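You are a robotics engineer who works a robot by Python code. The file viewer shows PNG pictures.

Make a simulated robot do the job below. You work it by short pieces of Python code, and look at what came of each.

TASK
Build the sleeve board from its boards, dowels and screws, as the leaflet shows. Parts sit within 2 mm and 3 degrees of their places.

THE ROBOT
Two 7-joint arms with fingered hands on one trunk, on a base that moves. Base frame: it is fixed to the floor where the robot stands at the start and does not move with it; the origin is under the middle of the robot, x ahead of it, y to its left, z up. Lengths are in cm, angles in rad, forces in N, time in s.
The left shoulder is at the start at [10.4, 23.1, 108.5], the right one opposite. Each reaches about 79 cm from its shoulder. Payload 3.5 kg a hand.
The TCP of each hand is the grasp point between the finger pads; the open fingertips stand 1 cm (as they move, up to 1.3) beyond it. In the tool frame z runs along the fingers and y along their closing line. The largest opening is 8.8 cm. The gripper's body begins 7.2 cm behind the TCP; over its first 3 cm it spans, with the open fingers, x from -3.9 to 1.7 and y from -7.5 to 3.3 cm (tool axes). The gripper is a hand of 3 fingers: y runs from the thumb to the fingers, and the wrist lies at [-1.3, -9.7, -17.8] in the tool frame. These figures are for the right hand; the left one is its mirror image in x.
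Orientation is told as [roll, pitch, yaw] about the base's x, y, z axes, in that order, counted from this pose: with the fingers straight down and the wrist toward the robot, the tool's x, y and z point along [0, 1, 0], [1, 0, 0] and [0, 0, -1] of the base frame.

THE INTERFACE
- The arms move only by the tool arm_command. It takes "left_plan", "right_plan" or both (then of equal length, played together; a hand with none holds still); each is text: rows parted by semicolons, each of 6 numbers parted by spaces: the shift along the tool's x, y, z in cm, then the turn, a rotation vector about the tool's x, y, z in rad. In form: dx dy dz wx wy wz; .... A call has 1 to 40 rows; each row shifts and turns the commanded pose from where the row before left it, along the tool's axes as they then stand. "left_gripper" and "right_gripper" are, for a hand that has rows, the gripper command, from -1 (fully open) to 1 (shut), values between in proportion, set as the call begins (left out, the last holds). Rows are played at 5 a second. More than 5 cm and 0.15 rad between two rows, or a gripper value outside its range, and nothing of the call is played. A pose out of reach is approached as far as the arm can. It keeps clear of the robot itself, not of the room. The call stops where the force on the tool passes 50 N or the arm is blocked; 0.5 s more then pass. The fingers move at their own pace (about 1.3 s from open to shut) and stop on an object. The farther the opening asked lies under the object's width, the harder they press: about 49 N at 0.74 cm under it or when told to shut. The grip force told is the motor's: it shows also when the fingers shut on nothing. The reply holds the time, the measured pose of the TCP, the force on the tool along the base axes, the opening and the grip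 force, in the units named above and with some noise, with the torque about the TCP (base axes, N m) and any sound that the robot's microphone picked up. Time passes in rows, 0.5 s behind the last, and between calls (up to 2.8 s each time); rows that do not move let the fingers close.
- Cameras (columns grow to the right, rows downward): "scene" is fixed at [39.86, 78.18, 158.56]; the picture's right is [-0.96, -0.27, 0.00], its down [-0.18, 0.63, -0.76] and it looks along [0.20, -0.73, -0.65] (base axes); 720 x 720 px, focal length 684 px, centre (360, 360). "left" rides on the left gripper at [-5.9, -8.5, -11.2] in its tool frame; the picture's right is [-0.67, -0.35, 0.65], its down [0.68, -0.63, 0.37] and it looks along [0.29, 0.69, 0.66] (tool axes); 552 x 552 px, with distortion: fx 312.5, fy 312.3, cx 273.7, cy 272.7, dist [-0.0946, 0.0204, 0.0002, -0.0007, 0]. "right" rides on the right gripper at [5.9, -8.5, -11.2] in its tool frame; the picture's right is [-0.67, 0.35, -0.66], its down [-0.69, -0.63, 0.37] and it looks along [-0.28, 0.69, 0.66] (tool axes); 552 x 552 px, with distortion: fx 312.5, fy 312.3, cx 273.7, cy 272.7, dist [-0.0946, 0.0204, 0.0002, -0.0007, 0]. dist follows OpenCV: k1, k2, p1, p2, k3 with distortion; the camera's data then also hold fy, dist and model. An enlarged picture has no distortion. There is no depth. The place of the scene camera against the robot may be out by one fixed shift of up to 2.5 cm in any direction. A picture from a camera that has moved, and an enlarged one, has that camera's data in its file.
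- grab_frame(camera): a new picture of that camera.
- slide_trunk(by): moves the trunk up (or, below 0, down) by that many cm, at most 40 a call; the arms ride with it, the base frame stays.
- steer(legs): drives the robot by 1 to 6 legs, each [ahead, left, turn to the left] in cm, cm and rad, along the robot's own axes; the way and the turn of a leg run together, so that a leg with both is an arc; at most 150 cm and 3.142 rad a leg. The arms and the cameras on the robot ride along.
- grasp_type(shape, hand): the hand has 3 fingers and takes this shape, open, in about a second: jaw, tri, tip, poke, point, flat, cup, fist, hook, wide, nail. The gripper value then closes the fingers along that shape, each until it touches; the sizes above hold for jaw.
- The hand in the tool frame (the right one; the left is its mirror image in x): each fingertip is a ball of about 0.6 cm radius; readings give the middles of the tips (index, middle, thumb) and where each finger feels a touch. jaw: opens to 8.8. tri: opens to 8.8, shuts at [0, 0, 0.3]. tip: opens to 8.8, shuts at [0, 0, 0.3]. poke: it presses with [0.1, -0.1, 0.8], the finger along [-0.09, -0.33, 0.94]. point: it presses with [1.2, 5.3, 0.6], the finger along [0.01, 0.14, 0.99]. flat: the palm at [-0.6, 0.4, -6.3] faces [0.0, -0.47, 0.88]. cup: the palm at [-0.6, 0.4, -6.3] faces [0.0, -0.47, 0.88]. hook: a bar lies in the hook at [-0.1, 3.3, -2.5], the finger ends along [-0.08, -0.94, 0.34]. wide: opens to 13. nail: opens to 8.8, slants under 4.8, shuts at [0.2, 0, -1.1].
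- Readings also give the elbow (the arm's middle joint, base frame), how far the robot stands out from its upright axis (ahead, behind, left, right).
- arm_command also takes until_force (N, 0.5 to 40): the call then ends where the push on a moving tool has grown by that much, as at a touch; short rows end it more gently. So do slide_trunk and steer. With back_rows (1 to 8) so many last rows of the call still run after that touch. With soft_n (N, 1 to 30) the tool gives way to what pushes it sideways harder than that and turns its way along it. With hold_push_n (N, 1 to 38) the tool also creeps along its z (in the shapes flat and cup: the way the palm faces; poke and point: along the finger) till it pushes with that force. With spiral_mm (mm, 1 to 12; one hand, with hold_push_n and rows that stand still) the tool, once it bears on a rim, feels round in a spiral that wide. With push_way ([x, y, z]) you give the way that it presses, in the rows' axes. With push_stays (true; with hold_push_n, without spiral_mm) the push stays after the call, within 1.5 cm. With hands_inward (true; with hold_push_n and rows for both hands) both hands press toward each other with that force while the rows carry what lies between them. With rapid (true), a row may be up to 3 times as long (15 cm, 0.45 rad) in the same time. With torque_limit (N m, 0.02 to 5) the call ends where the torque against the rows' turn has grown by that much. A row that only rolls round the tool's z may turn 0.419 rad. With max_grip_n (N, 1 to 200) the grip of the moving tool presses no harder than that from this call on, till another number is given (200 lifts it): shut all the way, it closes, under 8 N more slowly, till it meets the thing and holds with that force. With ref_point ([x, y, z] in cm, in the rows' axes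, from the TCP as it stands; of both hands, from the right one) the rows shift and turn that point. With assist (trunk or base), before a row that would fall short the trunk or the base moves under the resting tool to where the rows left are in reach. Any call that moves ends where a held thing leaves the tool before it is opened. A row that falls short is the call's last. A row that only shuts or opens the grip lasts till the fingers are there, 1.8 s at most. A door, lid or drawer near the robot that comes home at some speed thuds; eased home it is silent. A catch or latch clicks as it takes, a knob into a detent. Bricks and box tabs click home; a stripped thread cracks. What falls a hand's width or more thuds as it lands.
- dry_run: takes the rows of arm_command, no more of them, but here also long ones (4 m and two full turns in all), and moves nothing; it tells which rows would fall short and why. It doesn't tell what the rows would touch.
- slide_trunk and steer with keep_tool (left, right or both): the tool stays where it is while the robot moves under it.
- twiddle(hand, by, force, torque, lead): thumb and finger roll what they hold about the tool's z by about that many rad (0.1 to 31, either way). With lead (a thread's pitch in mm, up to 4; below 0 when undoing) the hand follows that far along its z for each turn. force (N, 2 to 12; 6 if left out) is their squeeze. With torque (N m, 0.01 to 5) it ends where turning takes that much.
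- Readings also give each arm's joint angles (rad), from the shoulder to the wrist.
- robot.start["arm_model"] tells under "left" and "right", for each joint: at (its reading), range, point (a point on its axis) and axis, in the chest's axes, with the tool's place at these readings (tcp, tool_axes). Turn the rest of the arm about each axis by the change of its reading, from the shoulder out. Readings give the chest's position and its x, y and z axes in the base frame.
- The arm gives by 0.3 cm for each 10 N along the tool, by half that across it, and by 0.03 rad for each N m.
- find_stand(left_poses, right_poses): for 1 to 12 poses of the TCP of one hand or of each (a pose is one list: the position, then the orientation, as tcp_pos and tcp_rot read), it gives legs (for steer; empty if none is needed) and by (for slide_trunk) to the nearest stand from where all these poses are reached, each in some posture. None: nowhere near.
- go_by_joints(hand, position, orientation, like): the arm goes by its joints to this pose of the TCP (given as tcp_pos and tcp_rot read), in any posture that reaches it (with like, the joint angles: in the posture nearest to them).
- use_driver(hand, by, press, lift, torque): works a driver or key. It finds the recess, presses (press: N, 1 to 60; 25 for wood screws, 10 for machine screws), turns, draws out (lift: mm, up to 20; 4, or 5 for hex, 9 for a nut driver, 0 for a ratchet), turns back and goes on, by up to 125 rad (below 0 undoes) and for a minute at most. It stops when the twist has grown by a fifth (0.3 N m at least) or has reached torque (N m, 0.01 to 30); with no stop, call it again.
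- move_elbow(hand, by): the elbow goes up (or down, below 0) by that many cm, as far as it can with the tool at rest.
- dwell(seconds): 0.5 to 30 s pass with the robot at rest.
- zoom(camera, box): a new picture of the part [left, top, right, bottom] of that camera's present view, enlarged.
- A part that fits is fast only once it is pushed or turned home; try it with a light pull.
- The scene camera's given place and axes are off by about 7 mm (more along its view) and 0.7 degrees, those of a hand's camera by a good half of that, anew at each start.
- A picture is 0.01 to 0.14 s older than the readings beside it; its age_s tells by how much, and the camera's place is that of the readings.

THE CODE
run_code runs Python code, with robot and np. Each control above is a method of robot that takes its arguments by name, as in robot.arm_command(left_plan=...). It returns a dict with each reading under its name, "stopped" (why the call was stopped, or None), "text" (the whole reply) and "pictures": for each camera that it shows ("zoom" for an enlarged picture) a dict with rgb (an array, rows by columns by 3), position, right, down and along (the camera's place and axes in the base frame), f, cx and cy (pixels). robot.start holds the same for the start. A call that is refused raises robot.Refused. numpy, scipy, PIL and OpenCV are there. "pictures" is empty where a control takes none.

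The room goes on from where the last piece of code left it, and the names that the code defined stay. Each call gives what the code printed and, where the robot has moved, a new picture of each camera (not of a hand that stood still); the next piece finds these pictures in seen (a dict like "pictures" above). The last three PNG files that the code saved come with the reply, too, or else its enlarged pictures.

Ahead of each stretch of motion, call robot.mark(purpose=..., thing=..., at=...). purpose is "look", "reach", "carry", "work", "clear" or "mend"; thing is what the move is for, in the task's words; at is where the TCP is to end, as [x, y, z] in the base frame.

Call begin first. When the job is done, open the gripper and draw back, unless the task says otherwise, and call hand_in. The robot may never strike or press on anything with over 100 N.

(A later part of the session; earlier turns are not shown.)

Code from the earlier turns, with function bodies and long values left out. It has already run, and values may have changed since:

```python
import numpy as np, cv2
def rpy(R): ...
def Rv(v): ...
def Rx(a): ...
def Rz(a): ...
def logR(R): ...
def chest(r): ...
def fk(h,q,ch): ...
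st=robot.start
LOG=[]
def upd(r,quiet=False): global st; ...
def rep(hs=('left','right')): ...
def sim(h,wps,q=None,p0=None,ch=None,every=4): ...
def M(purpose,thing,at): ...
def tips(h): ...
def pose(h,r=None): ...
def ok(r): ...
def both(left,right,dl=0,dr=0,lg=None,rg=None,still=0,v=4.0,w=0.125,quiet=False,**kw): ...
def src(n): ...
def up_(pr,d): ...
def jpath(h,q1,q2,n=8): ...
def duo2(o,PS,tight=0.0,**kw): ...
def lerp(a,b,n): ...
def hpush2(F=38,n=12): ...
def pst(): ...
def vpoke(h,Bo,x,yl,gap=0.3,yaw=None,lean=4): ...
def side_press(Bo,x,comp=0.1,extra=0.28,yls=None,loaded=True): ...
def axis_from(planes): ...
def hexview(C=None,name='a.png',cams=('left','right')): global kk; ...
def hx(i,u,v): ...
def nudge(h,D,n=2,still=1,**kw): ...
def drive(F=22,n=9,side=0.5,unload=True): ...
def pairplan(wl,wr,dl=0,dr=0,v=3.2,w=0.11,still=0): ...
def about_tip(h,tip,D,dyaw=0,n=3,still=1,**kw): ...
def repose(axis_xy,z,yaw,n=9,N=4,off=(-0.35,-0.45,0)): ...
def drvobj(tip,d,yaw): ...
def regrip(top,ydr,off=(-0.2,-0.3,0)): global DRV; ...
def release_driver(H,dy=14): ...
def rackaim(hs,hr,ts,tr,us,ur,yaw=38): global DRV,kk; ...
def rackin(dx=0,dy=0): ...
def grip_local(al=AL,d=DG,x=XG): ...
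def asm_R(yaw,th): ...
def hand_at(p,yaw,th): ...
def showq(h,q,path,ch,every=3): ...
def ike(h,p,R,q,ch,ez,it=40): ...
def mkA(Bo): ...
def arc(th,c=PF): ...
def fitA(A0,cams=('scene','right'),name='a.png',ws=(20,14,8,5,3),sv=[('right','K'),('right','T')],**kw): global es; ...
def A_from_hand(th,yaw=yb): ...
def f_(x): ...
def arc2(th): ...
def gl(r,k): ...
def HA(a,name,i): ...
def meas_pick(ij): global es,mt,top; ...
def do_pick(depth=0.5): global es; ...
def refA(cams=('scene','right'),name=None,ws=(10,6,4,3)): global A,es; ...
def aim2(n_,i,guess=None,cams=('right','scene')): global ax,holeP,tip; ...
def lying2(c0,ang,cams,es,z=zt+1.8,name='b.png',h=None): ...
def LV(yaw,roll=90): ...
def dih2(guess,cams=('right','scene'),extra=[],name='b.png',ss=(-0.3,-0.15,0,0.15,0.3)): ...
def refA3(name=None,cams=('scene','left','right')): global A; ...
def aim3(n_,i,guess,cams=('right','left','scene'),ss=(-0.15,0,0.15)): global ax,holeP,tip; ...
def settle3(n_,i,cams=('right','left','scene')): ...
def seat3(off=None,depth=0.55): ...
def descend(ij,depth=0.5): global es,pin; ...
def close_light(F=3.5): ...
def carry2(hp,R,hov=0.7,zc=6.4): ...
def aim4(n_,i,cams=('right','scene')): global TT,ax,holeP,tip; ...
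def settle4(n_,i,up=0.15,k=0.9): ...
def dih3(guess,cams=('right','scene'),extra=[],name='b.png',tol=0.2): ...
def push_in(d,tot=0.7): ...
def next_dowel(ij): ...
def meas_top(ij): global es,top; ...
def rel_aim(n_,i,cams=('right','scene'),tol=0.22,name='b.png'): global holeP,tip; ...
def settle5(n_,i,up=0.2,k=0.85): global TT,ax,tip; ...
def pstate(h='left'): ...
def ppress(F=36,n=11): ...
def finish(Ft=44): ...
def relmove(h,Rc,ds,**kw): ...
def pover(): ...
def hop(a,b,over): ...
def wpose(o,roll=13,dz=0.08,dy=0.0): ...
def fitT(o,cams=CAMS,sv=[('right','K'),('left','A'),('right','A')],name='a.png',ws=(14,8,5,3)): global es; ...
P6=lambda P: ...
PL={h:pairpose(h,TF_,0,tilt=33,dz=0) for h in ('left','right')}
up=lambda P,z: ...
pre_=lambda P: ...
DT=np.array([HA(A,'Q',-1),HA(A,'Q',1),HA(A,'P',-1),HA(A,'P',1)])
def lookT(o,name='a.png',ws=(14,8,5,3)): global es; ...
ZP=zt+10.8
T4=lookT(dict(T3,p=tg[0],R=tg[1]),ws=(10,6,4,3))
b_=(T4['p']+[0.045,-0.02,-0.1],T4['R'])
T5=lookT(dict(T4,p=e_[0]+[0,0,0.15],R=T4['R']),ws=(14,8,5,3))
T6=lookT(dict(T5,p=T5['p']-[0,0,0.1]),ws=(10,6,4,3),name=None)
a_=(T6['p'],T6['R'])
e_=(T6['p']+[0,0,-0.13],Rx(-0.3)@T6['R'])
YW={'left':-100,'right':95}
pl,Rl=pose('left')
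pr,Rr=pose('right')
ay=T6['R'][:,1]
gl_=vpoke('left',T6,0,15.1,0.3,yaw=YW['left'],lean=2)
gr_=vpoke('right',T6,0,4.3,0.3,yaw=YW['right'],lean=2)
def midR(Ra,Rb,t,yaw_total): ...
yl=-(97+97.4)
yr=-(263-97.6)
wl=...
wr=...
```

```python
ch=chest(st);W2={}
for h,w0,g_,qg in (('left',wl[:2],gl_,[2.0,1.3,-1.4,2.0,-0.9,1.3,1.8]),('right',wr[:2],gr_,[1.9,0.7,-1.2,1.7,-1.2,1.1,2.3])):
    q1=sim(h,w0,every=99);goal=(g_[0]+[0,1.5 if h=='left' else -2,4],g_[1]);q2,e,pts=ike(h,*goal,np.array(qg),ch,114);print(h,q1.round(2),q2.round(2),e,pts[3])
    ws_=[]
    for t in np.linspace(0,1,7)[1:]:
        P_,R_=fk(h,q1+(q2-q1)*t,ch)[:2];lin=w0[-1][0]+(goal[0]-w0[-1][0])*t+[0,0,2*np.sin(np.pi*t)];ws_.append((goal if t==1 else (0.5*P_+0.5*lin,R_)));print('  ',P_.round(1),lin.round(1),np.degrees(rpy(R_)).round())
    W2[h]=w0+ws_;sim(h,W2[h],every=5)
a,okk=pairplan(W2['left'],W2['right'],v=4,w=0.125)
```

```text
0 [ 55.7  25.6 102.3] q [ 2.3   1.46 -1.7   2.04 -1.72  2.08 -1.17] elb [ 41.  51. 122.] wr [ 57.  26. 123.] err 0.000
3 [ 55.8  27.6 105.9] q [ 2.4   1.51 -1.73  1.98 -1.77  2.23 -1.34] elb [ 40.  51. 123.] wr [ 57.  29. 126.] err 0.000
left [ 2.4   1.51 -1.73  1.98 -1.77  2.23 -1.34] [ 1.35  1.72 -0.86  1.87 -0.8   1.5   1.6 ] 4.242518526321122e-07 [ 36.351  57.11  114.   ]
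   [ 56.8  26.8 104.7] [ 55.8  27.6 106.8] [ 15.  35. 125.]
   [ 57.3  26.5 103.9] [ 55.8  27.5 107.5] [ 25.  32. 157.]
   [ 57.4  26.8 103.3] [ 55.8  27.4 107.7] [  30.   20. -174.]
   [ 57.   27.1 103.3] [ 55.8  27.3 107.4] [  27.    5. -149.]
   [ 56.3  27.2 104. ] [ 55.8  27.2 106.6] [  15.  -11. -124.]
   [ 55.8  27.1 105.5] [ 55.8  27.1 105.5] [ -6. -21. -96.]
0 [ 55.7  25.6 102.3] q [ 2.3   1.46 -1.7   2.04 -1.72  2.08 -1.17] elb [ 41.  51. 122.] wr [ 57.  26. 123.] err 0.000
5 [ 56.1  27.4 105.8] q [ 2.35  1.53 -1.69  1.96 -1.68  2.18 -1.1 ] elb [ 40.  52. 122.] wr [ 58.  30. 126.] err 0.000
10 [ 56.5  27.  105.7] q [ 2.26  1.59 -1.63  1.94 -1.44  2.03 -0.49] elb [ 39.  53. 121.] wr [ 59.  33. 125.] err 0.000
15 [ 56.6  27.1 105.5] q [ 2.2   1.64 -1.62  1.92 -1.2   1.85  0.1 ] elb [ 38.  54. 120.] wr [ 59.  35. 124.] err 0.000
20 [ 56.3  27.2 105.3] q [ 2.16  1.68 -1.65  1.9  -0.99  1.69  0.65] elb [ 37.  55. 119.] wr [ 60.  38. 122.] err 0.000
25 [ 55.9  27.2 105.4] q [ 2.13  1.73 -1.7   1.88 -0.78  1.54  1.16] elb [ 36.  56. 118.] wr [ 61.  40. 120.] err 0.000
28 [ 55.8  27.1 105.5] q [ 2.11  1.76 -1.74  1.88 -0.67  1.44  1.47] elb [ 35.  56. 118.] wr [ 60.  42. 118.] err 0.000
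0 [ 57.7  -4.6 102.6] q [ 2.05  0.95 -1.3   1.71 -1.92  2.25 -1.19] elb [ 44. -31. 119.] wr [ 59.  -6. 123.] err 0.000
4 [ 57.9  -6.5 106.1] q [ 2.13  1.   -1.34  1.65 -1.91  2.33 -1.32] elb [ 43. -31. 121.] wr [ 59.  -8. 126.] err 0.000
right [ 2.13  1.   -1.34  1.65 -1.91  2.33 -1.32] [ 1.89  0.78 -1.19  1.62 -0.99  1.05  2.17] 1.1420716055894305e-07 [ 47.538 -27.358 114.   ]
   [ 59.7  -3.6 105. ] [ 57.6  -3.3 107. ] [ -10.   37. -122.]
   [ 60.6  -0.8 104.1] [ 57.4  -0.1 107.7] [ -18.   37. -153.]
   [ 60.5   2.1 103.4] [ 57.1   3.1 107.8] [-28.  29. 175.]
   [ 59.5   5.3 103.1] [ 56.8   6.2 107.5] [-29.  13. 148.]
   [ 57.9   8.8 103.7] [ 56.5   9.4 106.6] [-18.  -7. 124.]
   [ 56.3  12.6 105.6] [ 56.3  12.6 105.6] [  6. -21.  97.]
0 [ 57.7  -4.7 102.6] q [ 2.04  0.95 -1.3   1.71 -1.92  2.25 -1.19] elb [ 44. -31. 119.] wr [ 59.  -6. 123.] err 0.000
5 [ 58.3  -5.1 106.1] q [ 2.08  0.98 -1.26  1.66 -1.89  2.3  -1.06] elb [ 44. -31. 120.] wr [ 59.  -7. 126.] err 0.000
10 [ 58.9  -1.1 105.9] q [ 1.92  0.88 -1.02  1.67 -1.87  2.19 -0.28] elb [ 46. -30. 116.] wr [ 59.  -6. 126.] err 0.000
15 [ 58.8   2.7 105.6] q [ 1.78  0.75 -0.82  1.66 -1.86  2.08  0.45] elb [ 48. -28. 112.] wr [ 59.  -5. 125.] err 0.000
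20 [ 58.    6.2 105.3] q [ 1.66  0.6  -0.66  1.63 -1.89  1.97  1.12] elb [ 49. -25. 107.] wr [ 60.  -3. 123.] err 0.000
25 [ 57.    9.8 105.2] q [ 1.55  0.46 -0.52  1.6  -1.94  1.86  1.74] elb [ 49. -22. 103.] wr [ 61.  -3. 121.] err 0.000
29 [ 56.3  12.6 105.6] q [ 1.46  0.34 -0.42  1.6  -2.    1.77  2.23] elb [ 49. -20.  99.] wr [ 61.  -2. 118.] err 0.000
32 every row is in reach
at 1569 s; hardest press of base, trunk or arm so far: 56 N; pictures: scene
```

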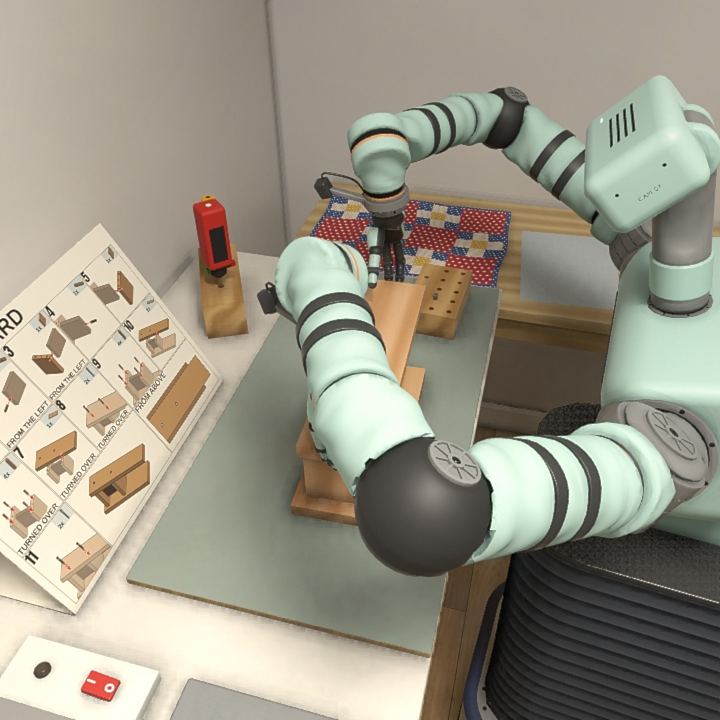

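```python
wr2=[wr[0],(wr[1][0]+[0,0,1.5],wr[1][1],2),(W2['right'][2][0]+[0,0,2],W2['right'][2][1]),(W2['right'][3][0]+[0,0,2.5],W2['right'][3][1])]
a,okk=pairplan(W2['left'],wr2,v=4,w=0.125);assert okk
M('clear','top board',W2['left'][-1][0]);r=ok(upd(robot.arm_command(**a),True));st.pop('left_touch',None);st.pop('right_touch',None)
for h in ('left','right'): r=upd(robot.grasp_type(shape='poke',hand=h),True)
goal=(gr_[0]+[0,-2,4],gr_[1]);q2,e,pts=ike('right',*goal,np.array([1.9,0.7,-1.2,1.7,-1.2,1.1,2.3]),chest(st),116);jpath('right',np.array(st['right_joint angles']),q2,4)
rep();print(st['left_fingertips'],st['right_fingertips'])
```

```text
31 every row is in reach
   [[55, -2, 105], [63, 2, 111], [64, -8, 121]] elb [ 46. -29. 117.] wr [ 58.  -5. 128.]
   [[54, 3, 103], [64, 3, 109], [62, -8, 117]] elb [ 46. -29. 117.] wr [ 59.  -4. 126.]
   [[54, 8, 103], [63, 3, 106], [59, -7, 114]] elb [ 47. -28. 116.] wr [ 60.  -4. 123.]
   [[54, 13, 105], [60, 5, 104], [55, -4, 113]] elb [ 47. -28. 116.] wr [ 60.  -3. 121.]
   [[55, 18, 107], [57, 8, 103], [53, 0, 113]] elb [ 47. -27. 116.] wr [ 61.  -2. 118.]
t 1582.0 stopped: None
  left [55.78, 26.49, 105.26] [ -5.3 -22.8 -96.5] F [0.0, 0.3, 0.0] M [0.0, -0.02, 0.01] w 0.0 gf 0.1 elb [35.08, 56.78, 117.74] q [ 2.05  1.77 -1.67  1.91 -0.64  1.4   1.47]
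  right [59.28, -0.1, 108.32] [ -19.1   37.4 -154.2] F [0.1, -0.1, -0.7] M [-0.04, -0.02, -0.02] w 0.01 gf 0.1 elb [46.3, -29.2, 116.77] q [ 1.95  0.86 -0.98  1.62 -1.85  2.22 -0.19]
  | hardest press of base, trunk or arm so far: 56 N
  | stops so far: 6, the hardest at 54 N
[[-0.18, 0.07, 0.31], [0.87, -0.36, -3.89], [-0.49, -0.15, -3.43]] [[0.19, 0.48, 0.43], [-0.8, -0.33, -3.43], [1.0, 0.19, -3.17]]
at 1582 s; hardest press of base, trunk or arm so far: 56 N; pictures: scene, right, left
```

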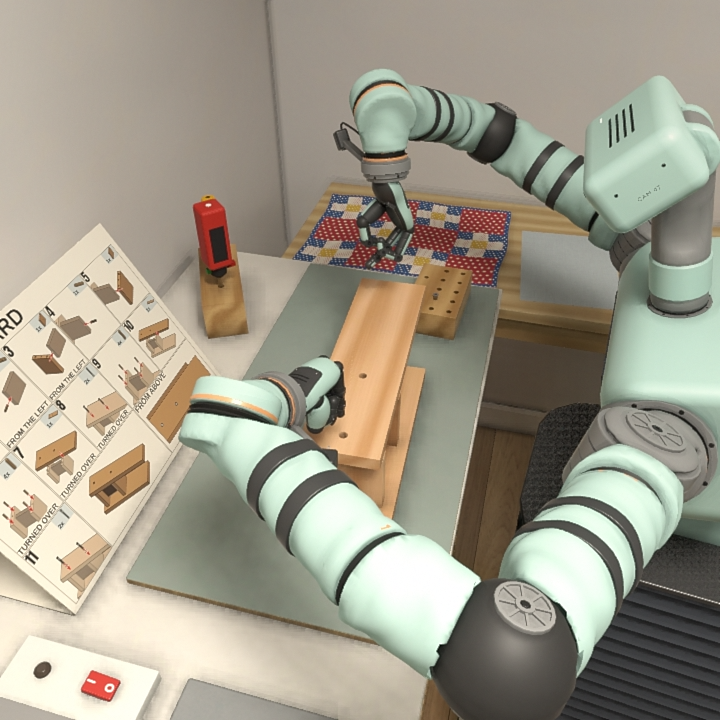

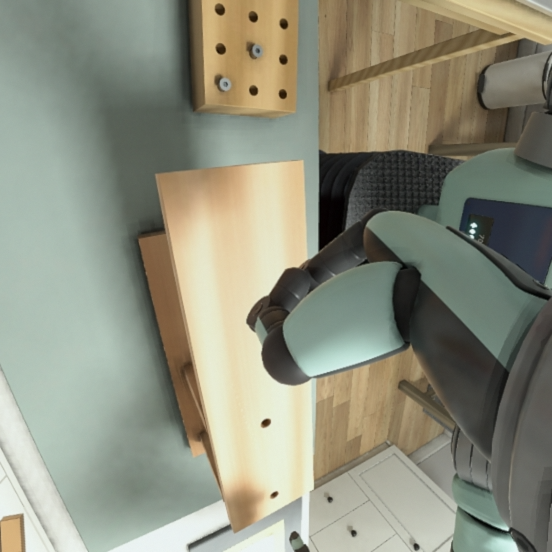

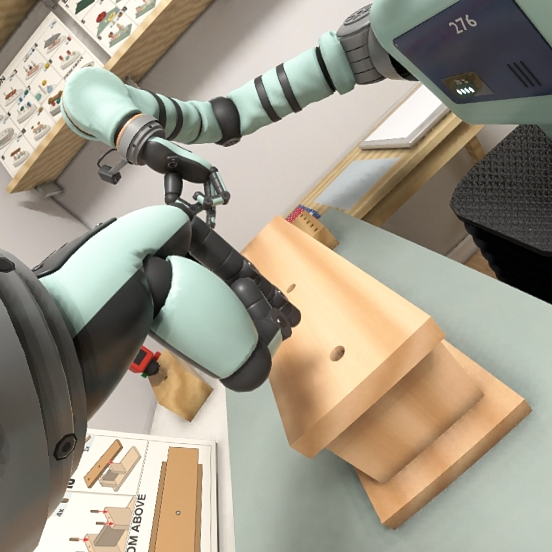

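```python
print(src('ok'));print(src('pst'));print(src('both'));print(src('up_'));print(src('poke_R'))
M('reach','top board',goal[0])
r=upd(robot.go_by_joints(hand='right',position=[float(x) for x in goal[0]],orientation=[float(x) for x in rpy(goal[1])],like=[float(x) for x in q2]))
```

```text
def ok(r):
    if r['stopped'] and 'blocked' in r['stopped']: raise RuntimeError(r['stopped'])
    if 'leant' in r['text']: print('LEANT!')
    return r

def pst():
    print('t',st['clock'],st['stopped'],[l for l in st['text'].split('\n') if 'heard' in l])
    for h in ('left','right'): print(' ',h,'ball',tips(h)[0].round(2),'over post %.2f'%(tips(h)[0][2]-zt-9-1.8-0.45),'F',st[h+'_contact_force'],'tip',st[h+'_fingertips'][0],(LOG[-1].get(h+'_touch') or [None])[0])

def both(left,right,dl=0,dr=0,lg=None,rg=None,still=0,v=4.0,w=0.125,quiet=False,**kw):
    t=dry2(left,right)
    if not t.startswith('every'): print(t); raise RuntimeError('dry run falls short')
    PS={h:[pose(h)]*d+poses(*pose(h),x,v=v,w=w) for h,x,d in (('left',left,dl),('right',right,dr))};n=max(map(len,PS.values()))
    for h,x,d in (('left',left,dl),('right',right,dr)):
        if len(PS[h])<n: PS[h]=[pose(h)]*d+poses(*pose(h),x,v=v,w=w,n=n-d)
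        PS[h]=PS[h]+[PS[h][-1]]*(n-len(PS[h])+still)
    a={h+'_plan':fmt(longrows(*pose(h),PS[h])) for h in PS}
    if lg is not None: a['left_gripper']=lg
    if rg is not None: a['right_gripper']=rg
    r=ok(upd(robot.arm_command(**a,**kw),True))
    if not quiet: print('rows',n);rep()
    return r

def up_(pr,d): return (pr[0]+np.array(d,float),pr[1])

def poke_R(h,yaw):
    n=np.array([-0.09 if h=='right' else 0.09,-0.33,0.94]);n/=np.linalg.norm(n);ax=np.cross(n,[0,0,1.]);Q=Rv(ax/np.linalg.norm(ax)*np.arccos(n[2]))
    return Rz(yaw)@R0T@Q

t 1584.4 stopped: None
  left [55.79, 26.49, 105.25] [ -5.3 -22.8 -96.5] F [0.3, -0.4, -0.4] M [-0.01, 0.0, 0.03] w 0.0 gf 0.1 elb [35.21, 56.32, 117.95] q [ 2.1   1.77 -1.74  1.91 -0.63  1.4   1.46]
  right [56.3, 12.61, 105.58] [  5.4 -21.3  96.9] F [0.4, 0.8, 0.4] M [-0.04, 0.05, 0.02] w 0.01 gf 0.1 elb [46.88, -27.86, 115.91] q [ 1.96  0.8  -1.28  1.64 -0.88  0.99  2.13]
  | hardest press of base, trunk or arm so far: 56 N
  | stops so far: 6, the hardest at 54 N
at 1584 s; hardest press of base, trunk or arm so far: 56 N; pictures: scene, right
```

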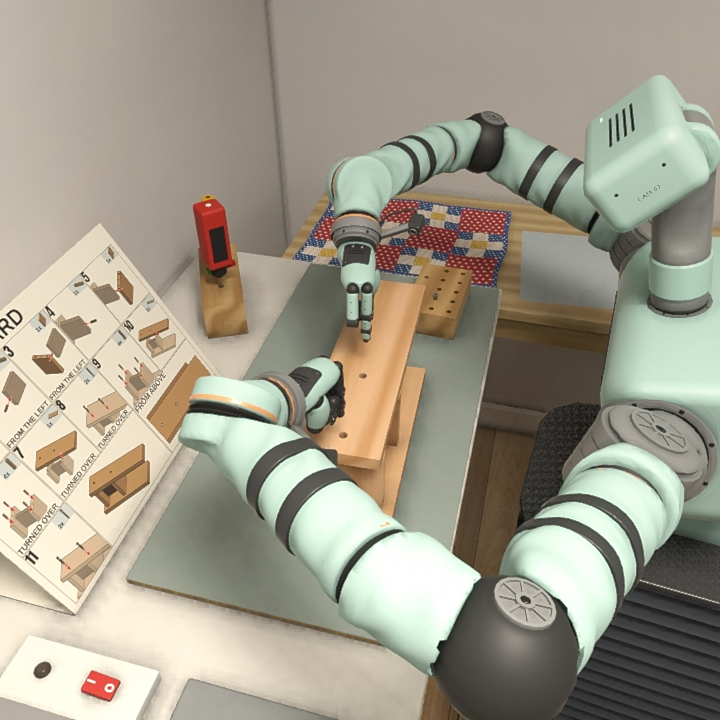

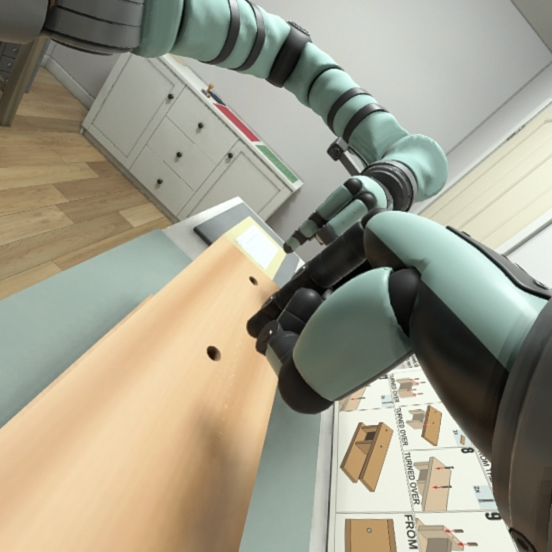

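```python
T7=lookT(T6)
print(DT)
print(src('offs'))
print(YW, T6.keys(), T6['boxes'])
for h in ('left','right'): print(h, tips(h), st[h+'_fingertips'])
```

```text
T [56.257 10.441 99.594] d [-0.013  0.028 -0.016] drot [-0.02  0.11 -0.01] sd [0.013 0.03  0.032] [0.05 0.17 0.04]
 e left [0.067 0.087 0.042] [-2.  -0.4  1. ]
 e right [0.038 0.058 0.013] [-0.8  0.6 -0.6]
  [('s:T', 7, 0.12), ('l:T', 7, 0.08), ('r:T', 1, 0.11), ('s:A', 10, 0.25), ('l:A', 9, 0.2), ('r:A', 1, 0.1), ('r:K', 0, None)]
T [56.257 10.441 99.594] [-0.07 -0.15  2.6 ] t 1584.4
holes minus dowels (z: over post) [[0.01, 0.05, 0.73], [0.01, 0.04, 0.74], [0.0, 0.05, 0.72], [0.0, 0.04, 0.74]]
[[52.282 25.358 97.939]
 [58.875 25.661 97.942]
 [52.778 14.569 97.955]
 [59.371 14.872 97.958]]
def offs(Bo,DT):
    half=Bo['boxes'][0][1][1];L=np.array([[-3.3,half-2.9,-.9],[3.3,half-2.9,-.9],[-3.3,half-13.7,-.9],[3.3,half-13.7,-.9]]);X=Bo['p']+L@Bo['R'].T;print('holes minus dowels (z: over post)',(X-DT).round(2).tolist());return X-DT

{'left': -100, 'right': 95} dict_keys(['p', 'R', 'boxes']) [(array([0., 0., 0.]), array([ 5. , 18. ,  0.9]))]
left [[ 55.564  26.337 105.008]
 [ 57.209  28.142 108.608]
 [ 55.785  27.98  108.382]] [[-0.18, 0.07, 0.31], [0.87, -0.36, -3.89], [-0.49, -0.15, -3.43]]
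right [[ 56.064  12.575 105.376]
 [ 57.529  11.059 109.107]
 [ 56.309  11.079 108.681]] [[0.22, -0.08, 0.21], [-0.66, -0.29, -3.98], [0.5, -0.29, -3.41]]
at 1584 s; hardest press of base, trunk or arm so far: 56 N; pictures: a.png
```

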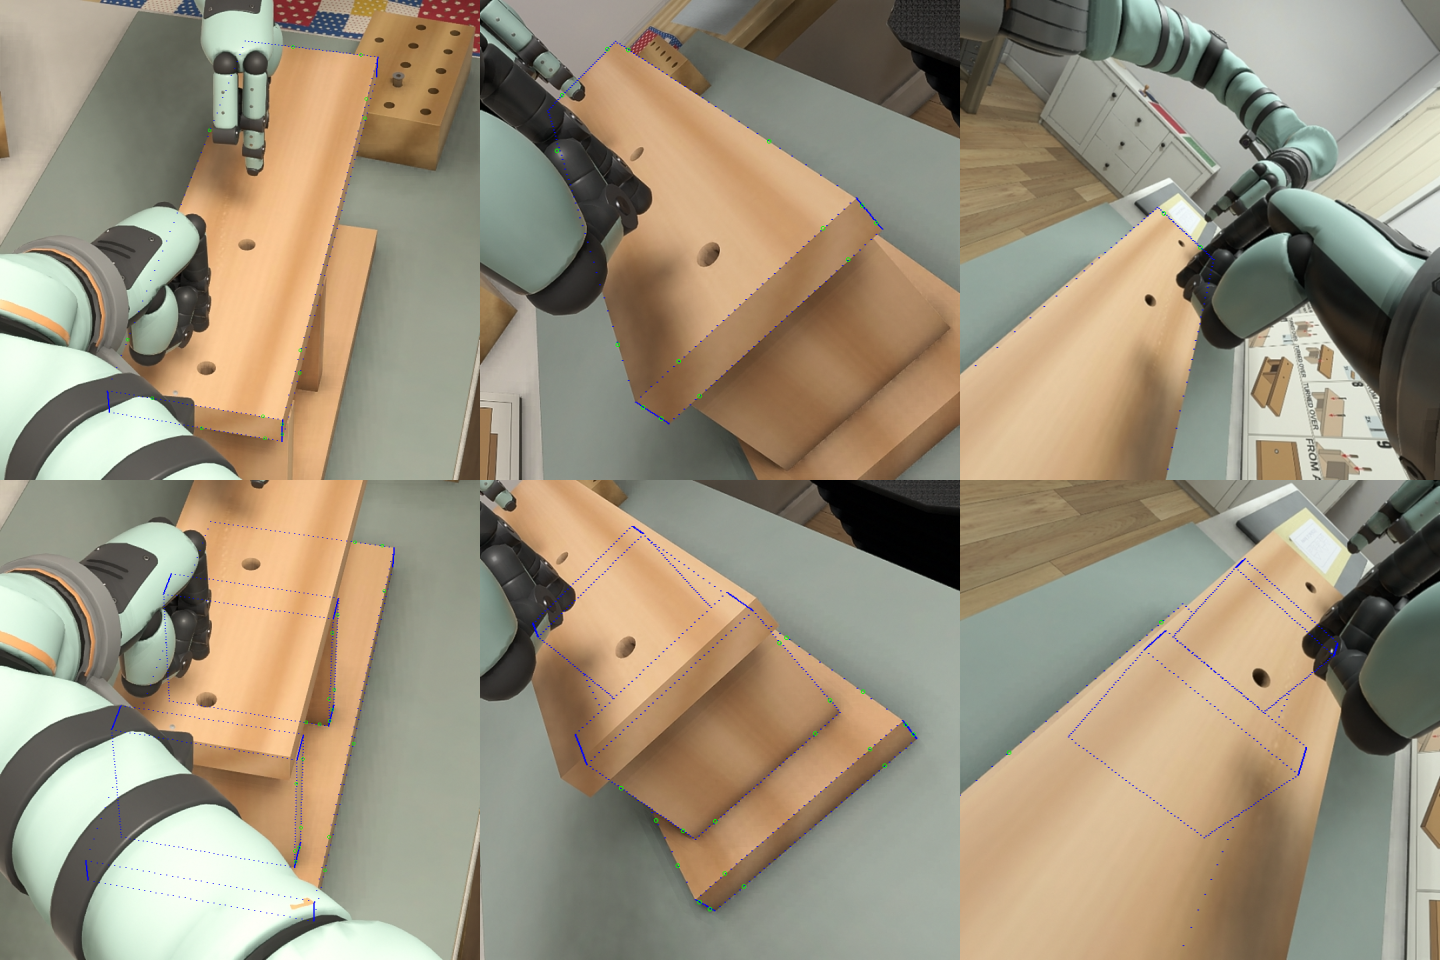

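```python
T6=T7
gl_=vpoke('left',T6,0.015,15.13,0.3,yaw=YW['left'],lean=2);gr_=vpoke('right',T6,0.015,4.33,0.3,yaw=YW['right'],lean=2)
print(gl_[0],np.degrees(rpy(gl_[1])),gr_[0],np.degrees(rpy(gr_[1])))
M('reach','top board',gl_[0])
both([up_(gl_,[0,0,1.2]),gl_+(1.0,)],[up_(gr_,[0,0,1.2]),gr_+(1.0,)],lg=1,rg=1,still=1,v=2.5,quiet=True);pst()
```

```text
[ 55.768  25.669 101.523] [ -5.504 -21.263 -96.459] [ 56.258  14.659 101.538] [  5.504 -21.263  96.659]
t 1585.7 None []
  left ball [ 55.6   25.61 101.27] over post 2.85 F [0.4, 0.0, 0.0] tip [-0.18, 0.07, 0.31] None
  right ball [ 55.89  14.61 101.31] over post 2.88 F [-0.5, 0.0, -0.7] tip [0.22, -0.08, 0.21] None
at 1586 s; hardest press of base, trunk or arm so far: 56 N; pictures: scene, right, left
```

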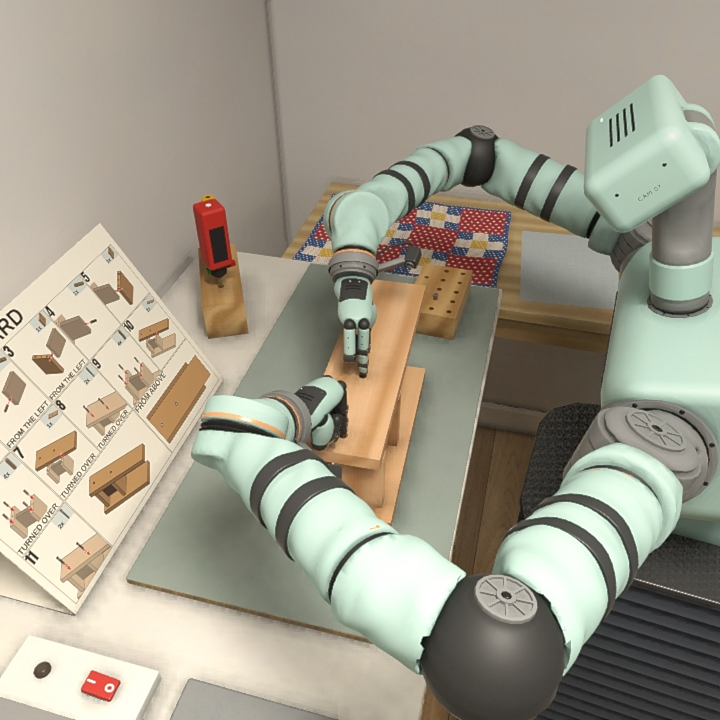

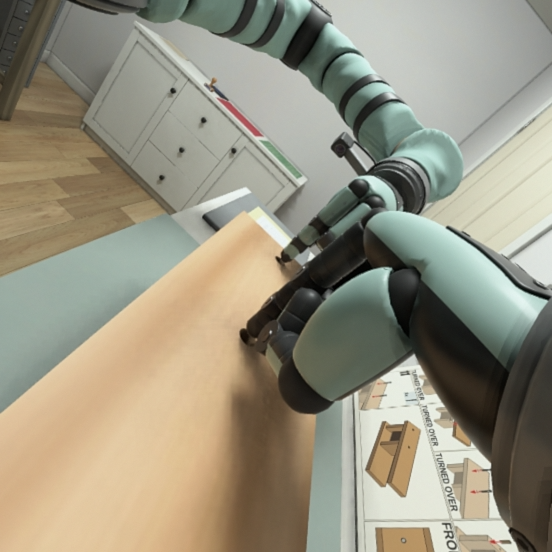

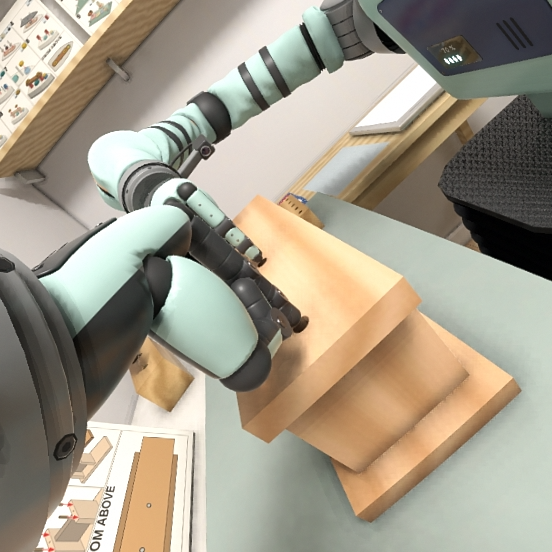

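```python
def pst():
    print('t',st['clock'],st['stopped'],[l for l in st['text'].split('\n') if 'heard' in l])
    for h in ('left','right'): print(' ',h,'ball',tips(h)[0].round(2),'gap %.2f'%(tips(h)[0][2]-ZP-1.8-0.45),'F',st[h+'_contact_force'],'tip',st[h+'_fingertips'][0],(LOG[-1].get(h+'_touch') or [None])[0])
M('work','top board',gl_[0]-[0,0,1.1])
hpush2(38,n=14)
```

```text
t 1589.0 None []
  left ball [ 55.44  25.37 100.15] gap -0.08 F [2.2, 5.6, 39.3] tip [-0.17, 0.27, 0.24] [-0.16, 0.6, 0.79]
  right ball [55.93 14.66 99.96] gap -0.26 F [17.5, 7.4, 35.6] tip [0.43, -0.03, 0.24] [0.39, 0.17, 0.86]
at 1589 s; hardest press of base, trunk or arm so far: 56 N; pictures: scene, right, left
```

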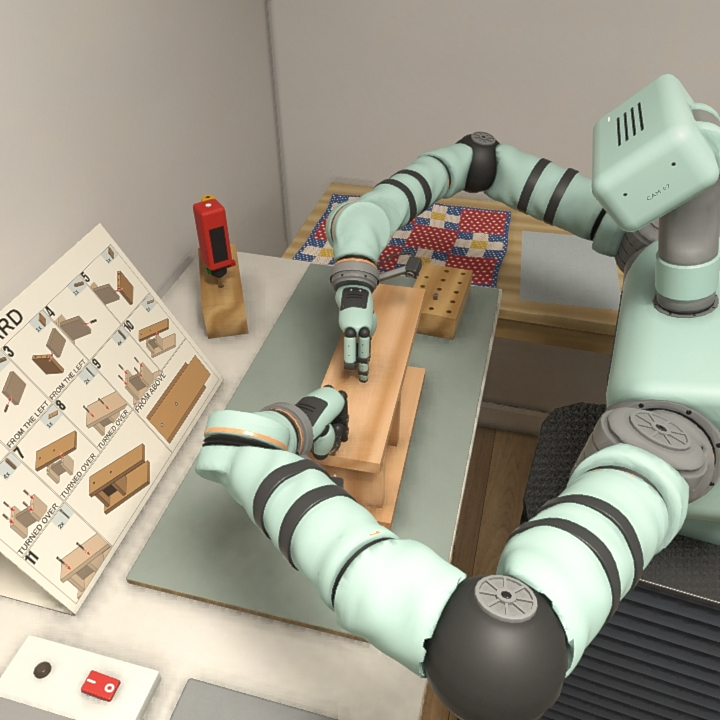

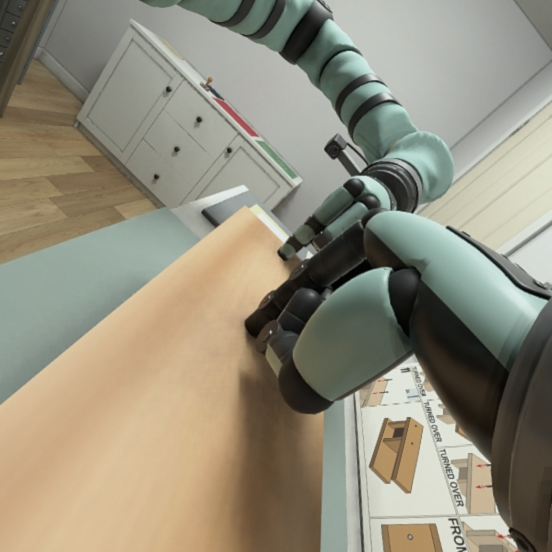

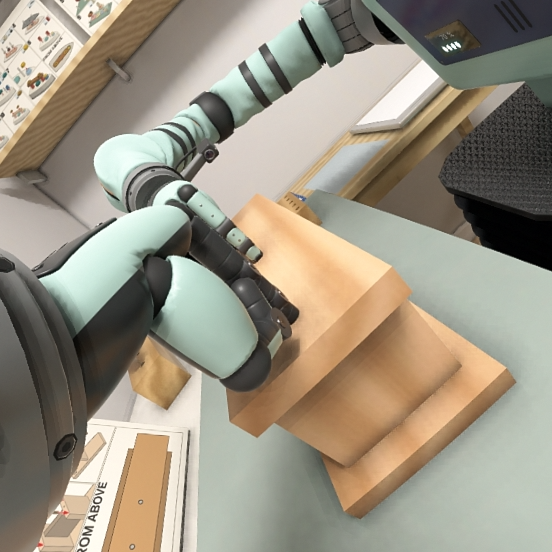

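```python
T7=lookT(dict(T6,p=T6['p']-[0,0,0.5]))
```

```text
T [56.256 10.418 98.912] d [-0.001 -0.023 -0.182] drot [0.1  0.06 0.01] sd [0.012 0.027 0.028] [0.05 0.14 0.05]
 e left [0.024 0.032 0.015] [-0.5 -0.2  1. ]
 e right [ 0.021 -0.022 -0.003] [0.3 0.3 0. ]
  [('s:T', 7, 0.1), ('l:T', 6, 0.08), ('r:T', 1, 0.05), ('s:A', 12, 0.27), ('l:A', 9, 0.16), ('r:A', 0, None), ('r:K', 0, None)]
T [56.256 10.418 98.912] [ 0.02 -0.09  2.61] t 1589.0
holes minus dowels (z: over post) [[0.0, 0.03, 0.07], [0.0, 0.02, 0.08], [0.0, 0.03, 0.05], [0.0, 0.02, 0.06]]
at 1589 s; hardest press of base, trunk or arm so far: 56 N; pictures: a.png
```

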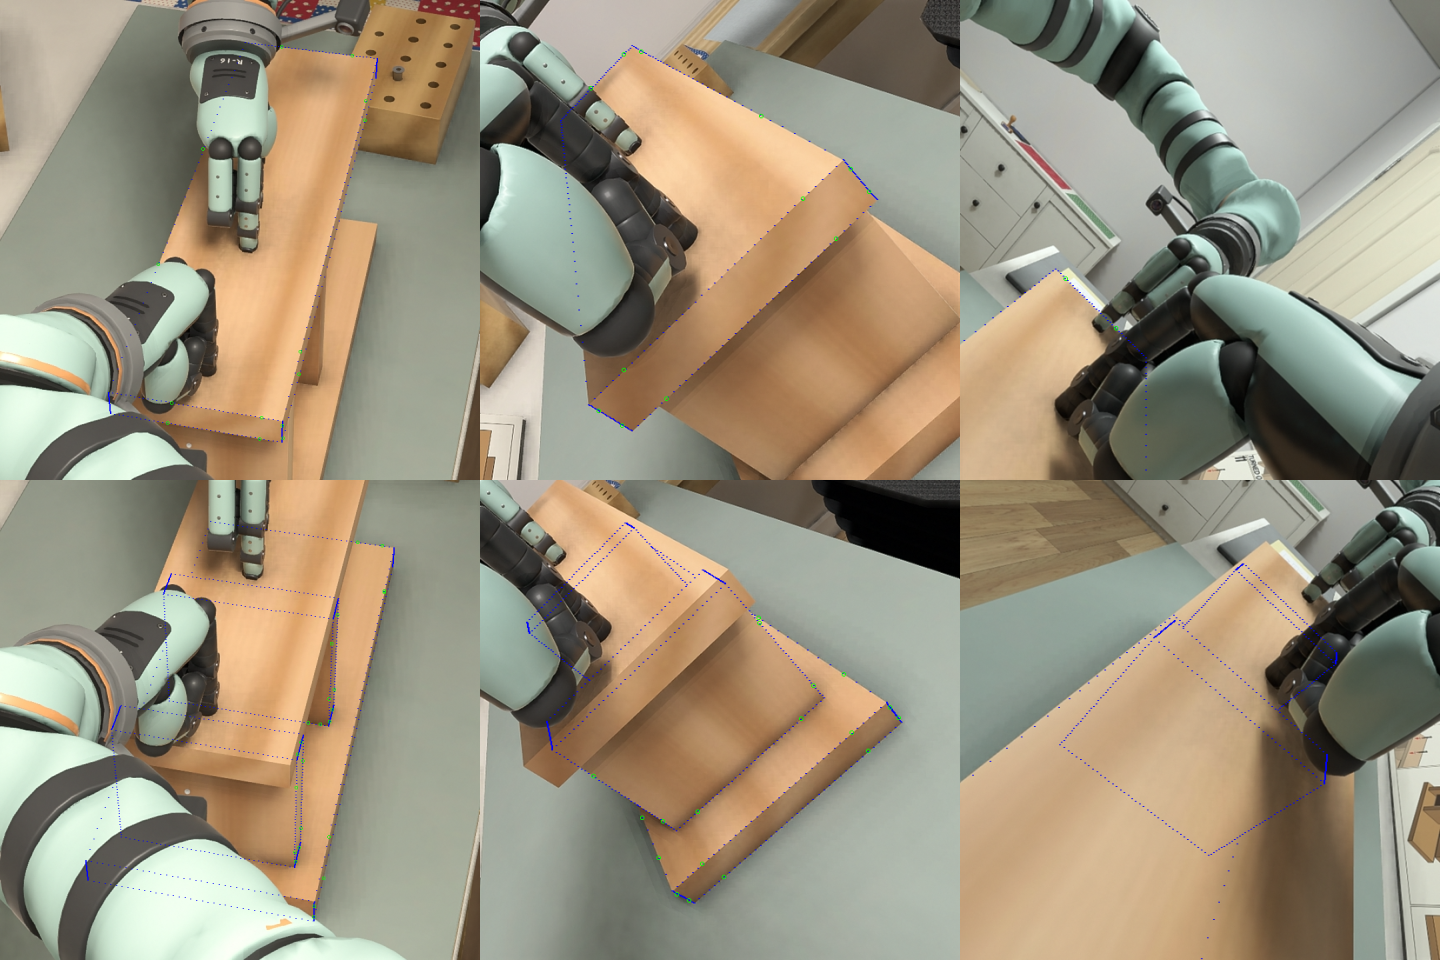

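```python
T6=T7
side_press(T6,-3.3)
T7=lookT(T6)
```

```text
t 1591.5 None []
  left ball [ 52.12  25.26 100.63] gap 0.40 F [-0.5, -0.3, 0.1] tip [-0.29, 0.06, 0.3] None
  right ball [ 52.52  14.58 100.63] gap 0.41 F [-0.7, 0.2, 0.5] tip [0.22, 0.01, 0.22] None
t 1593.4 None []
  left ball [ 51.96  25.45 100.14] gap -0.09 F [1.8, 3.5, 35.3] tip [-0.29, 0.06, 0.3] [0.03, 0.46, 0.82]
  right ball [ 52.46  14.58 100.24] gap 0.01 F [2.1, 0.3, 38.2] tip [0.2, 0.17, 0.2] [-0.04, 0.36, 0.82]
t 1594.3 None []
  left ball [ 52.28  25.49 100.22] gap -0.00 F [3.7, 3.8, 41.4] tip [-0.17, -0.01, 0.2] [0.02, 0.32, 0.81]
  right ball [ 52.46  14.62 100.32] gap 0.10 F [3.3, -0.2, 42.1] tip [0.2, 0.17, 0.2] [-0.07, 0.35, 0.78]
T [55.99  10.601 99.09 ] d [-0.266  0.182  0.178] drot [ 0.03 -0.45  0.31] sd [0.017 0.045 0.044] [0.07 0.2  0.05]
 e left [-0.123  0.082  0.026] [-2.8  2.7  4.6]
 e right [ 0.288  0.132 -0.008] [-0.5  2.9 -1.1]
  [('s:T', 7, 0.4), ('l:T', 6, 0.82), ('r:T', 1, 1.34), ('s:A', 4, 0.41), ('l:A', 8, 0.28), ('r:A', 5, 0.39), ('r:K', 0, None)]
T [55.99  10.601 99.09 ] [ 0.04 -0.54  2.92] t 1594.3
holes minus dowels (z: over post) [[-0.34, 0.19, 0.23], [-0.34, 0.22, 0.29], [-0.28, 0.19, 0.21], [-0.28, 0.22, 0.27]]
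at 1594 s; hardest press of base, trunk or arm so far: 56 N; pictures: scene, right, left, a.png
```

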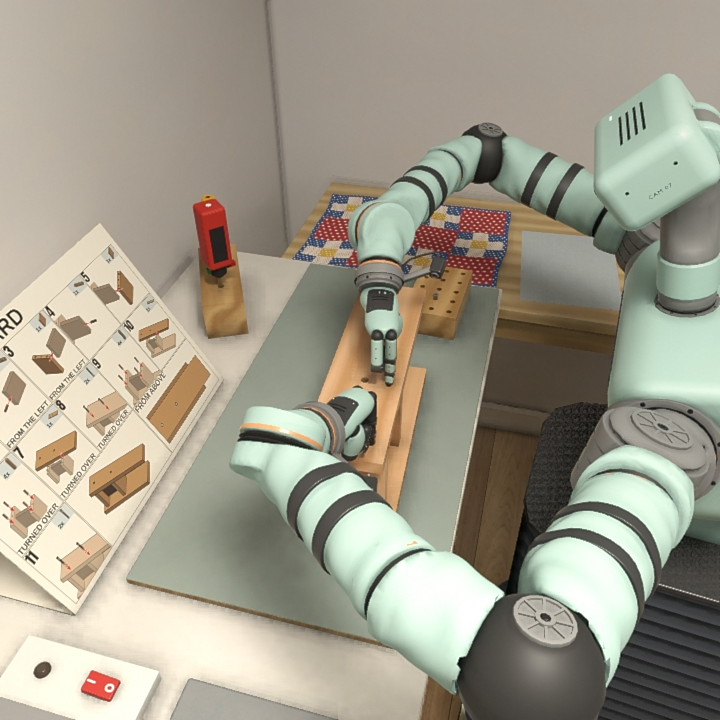

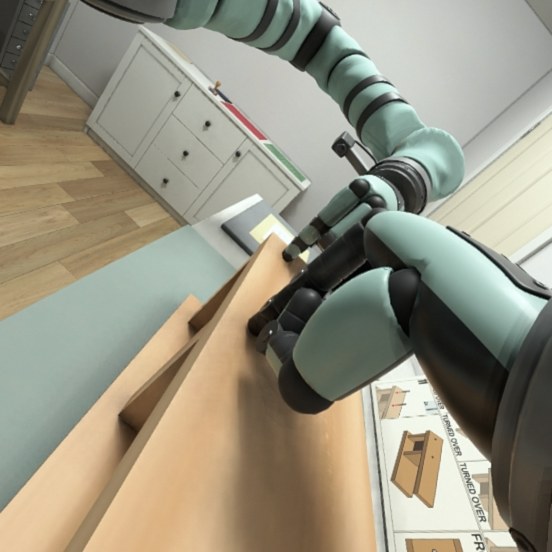

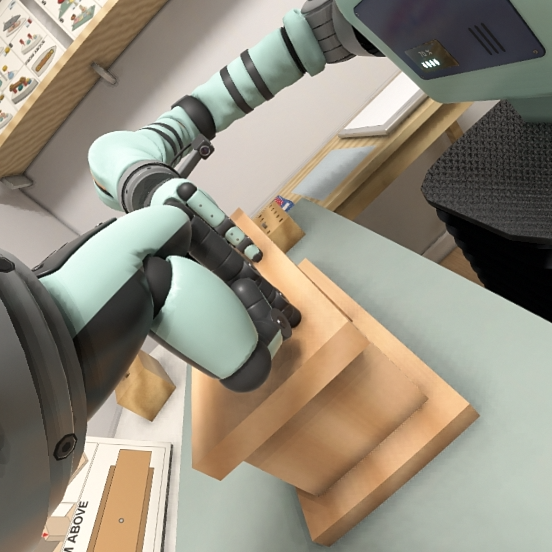

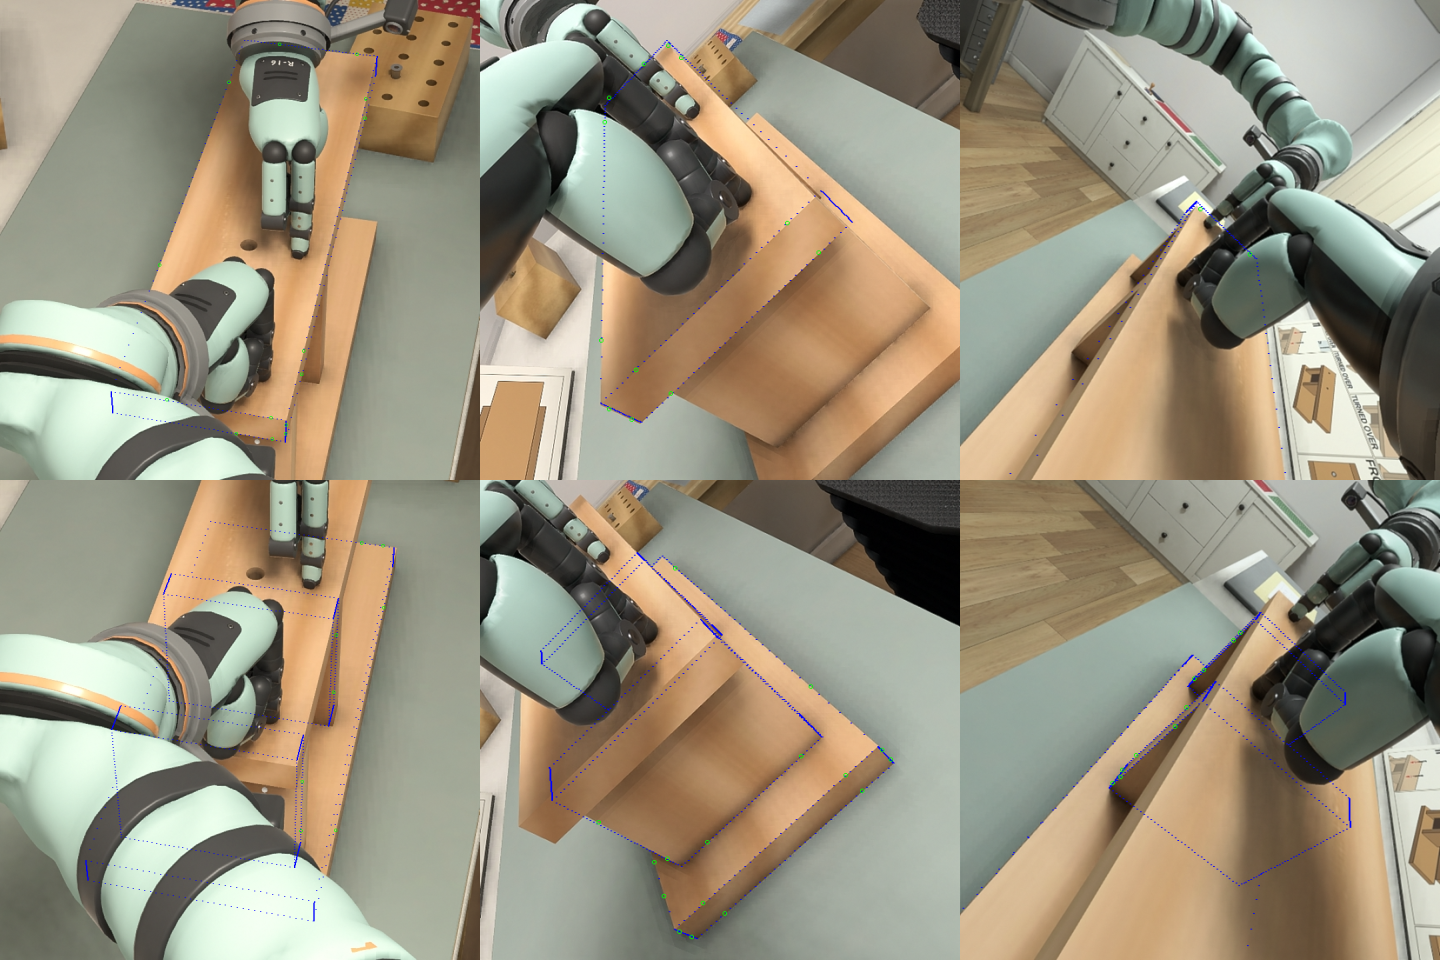

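```python
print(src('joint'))
T7=lookT(T6,ws=(7,5,3,3))
```

```text
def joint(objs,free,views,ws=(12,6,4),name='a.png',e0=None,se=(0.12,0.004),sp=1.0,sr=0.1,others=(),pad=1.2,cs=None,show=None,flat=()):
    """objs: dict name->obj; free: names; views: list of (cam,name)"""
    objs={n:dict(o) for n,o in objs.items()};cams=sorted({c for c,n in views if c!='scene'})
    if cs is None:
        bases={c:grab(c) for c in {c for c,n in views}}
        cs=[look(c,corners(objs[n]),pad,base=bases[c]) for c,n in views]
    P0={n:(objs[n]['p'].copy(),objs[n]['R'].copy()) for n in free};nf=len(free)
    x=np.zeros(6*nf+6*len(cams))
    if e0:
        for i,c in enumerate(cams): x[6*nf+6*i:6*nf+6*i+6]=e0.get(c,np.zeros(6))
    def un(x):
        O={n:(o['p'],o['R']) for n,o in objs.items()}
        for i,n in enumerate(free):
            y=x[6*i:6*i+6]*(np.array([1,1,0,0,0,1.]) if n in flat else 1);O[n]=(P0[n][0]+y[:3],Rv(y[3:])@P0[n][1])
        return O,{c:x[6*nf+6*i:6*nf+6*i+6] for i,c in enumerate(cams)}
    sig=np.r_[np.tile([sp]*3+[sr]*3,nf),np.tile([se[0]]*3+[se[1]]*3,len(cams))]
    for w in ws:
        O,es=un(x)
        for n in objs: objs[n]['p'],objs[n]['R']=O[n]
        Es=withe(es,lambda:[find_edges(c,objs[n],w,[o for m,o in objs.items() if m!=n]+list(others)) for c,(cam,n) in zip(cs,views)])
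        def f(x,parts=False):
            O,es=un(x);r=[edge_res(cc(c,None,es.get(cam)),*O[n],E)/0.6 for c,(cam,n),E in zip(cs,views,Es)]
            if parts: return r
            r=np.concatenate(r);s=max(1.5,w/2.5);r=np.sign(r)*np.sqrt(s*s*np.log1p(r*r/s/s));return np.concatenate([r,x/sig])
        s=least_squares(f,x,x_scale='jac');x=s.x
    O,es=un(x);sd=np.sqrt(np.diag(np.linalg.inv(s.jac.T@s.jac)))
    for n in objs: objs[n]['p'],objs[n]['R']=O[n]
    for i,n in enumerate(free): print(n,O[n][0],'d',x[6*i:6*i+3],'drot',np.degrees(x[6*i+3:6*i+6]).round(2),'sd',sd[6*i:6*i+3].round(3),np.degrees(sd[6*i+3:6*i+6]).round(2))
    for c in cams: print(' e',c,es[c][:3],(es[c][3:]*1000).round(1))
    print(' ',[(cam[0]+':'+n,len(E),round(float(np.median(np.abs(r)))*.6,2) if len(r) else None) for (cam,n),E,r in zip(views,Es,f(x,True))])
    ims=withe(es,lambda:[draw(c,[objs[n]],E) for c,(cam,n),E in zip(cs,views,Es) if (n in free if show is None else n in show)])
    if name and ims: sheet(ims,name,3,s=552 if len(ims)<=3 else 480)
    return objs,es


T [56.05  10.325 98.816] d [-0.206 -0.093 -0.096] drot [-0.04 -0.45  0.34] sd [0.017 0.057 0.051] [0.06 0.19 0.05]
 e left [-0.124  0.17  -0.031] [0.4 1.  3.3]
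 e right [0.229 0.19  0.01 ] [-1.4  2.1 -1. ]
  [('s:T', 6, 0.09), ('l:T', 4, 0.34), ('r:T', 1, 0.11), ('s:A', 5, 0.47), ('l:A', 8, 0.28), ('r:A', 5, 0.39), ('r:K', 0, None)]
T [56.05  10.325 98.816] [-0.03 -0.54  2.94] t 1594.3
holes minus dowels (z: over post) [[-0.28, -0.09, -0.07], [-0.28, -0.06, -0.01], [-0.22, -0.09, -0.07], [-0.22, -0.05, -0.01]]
at 1594 s; hardest press of base, trunk or arm so far: 56 N; pictures: a.png
```

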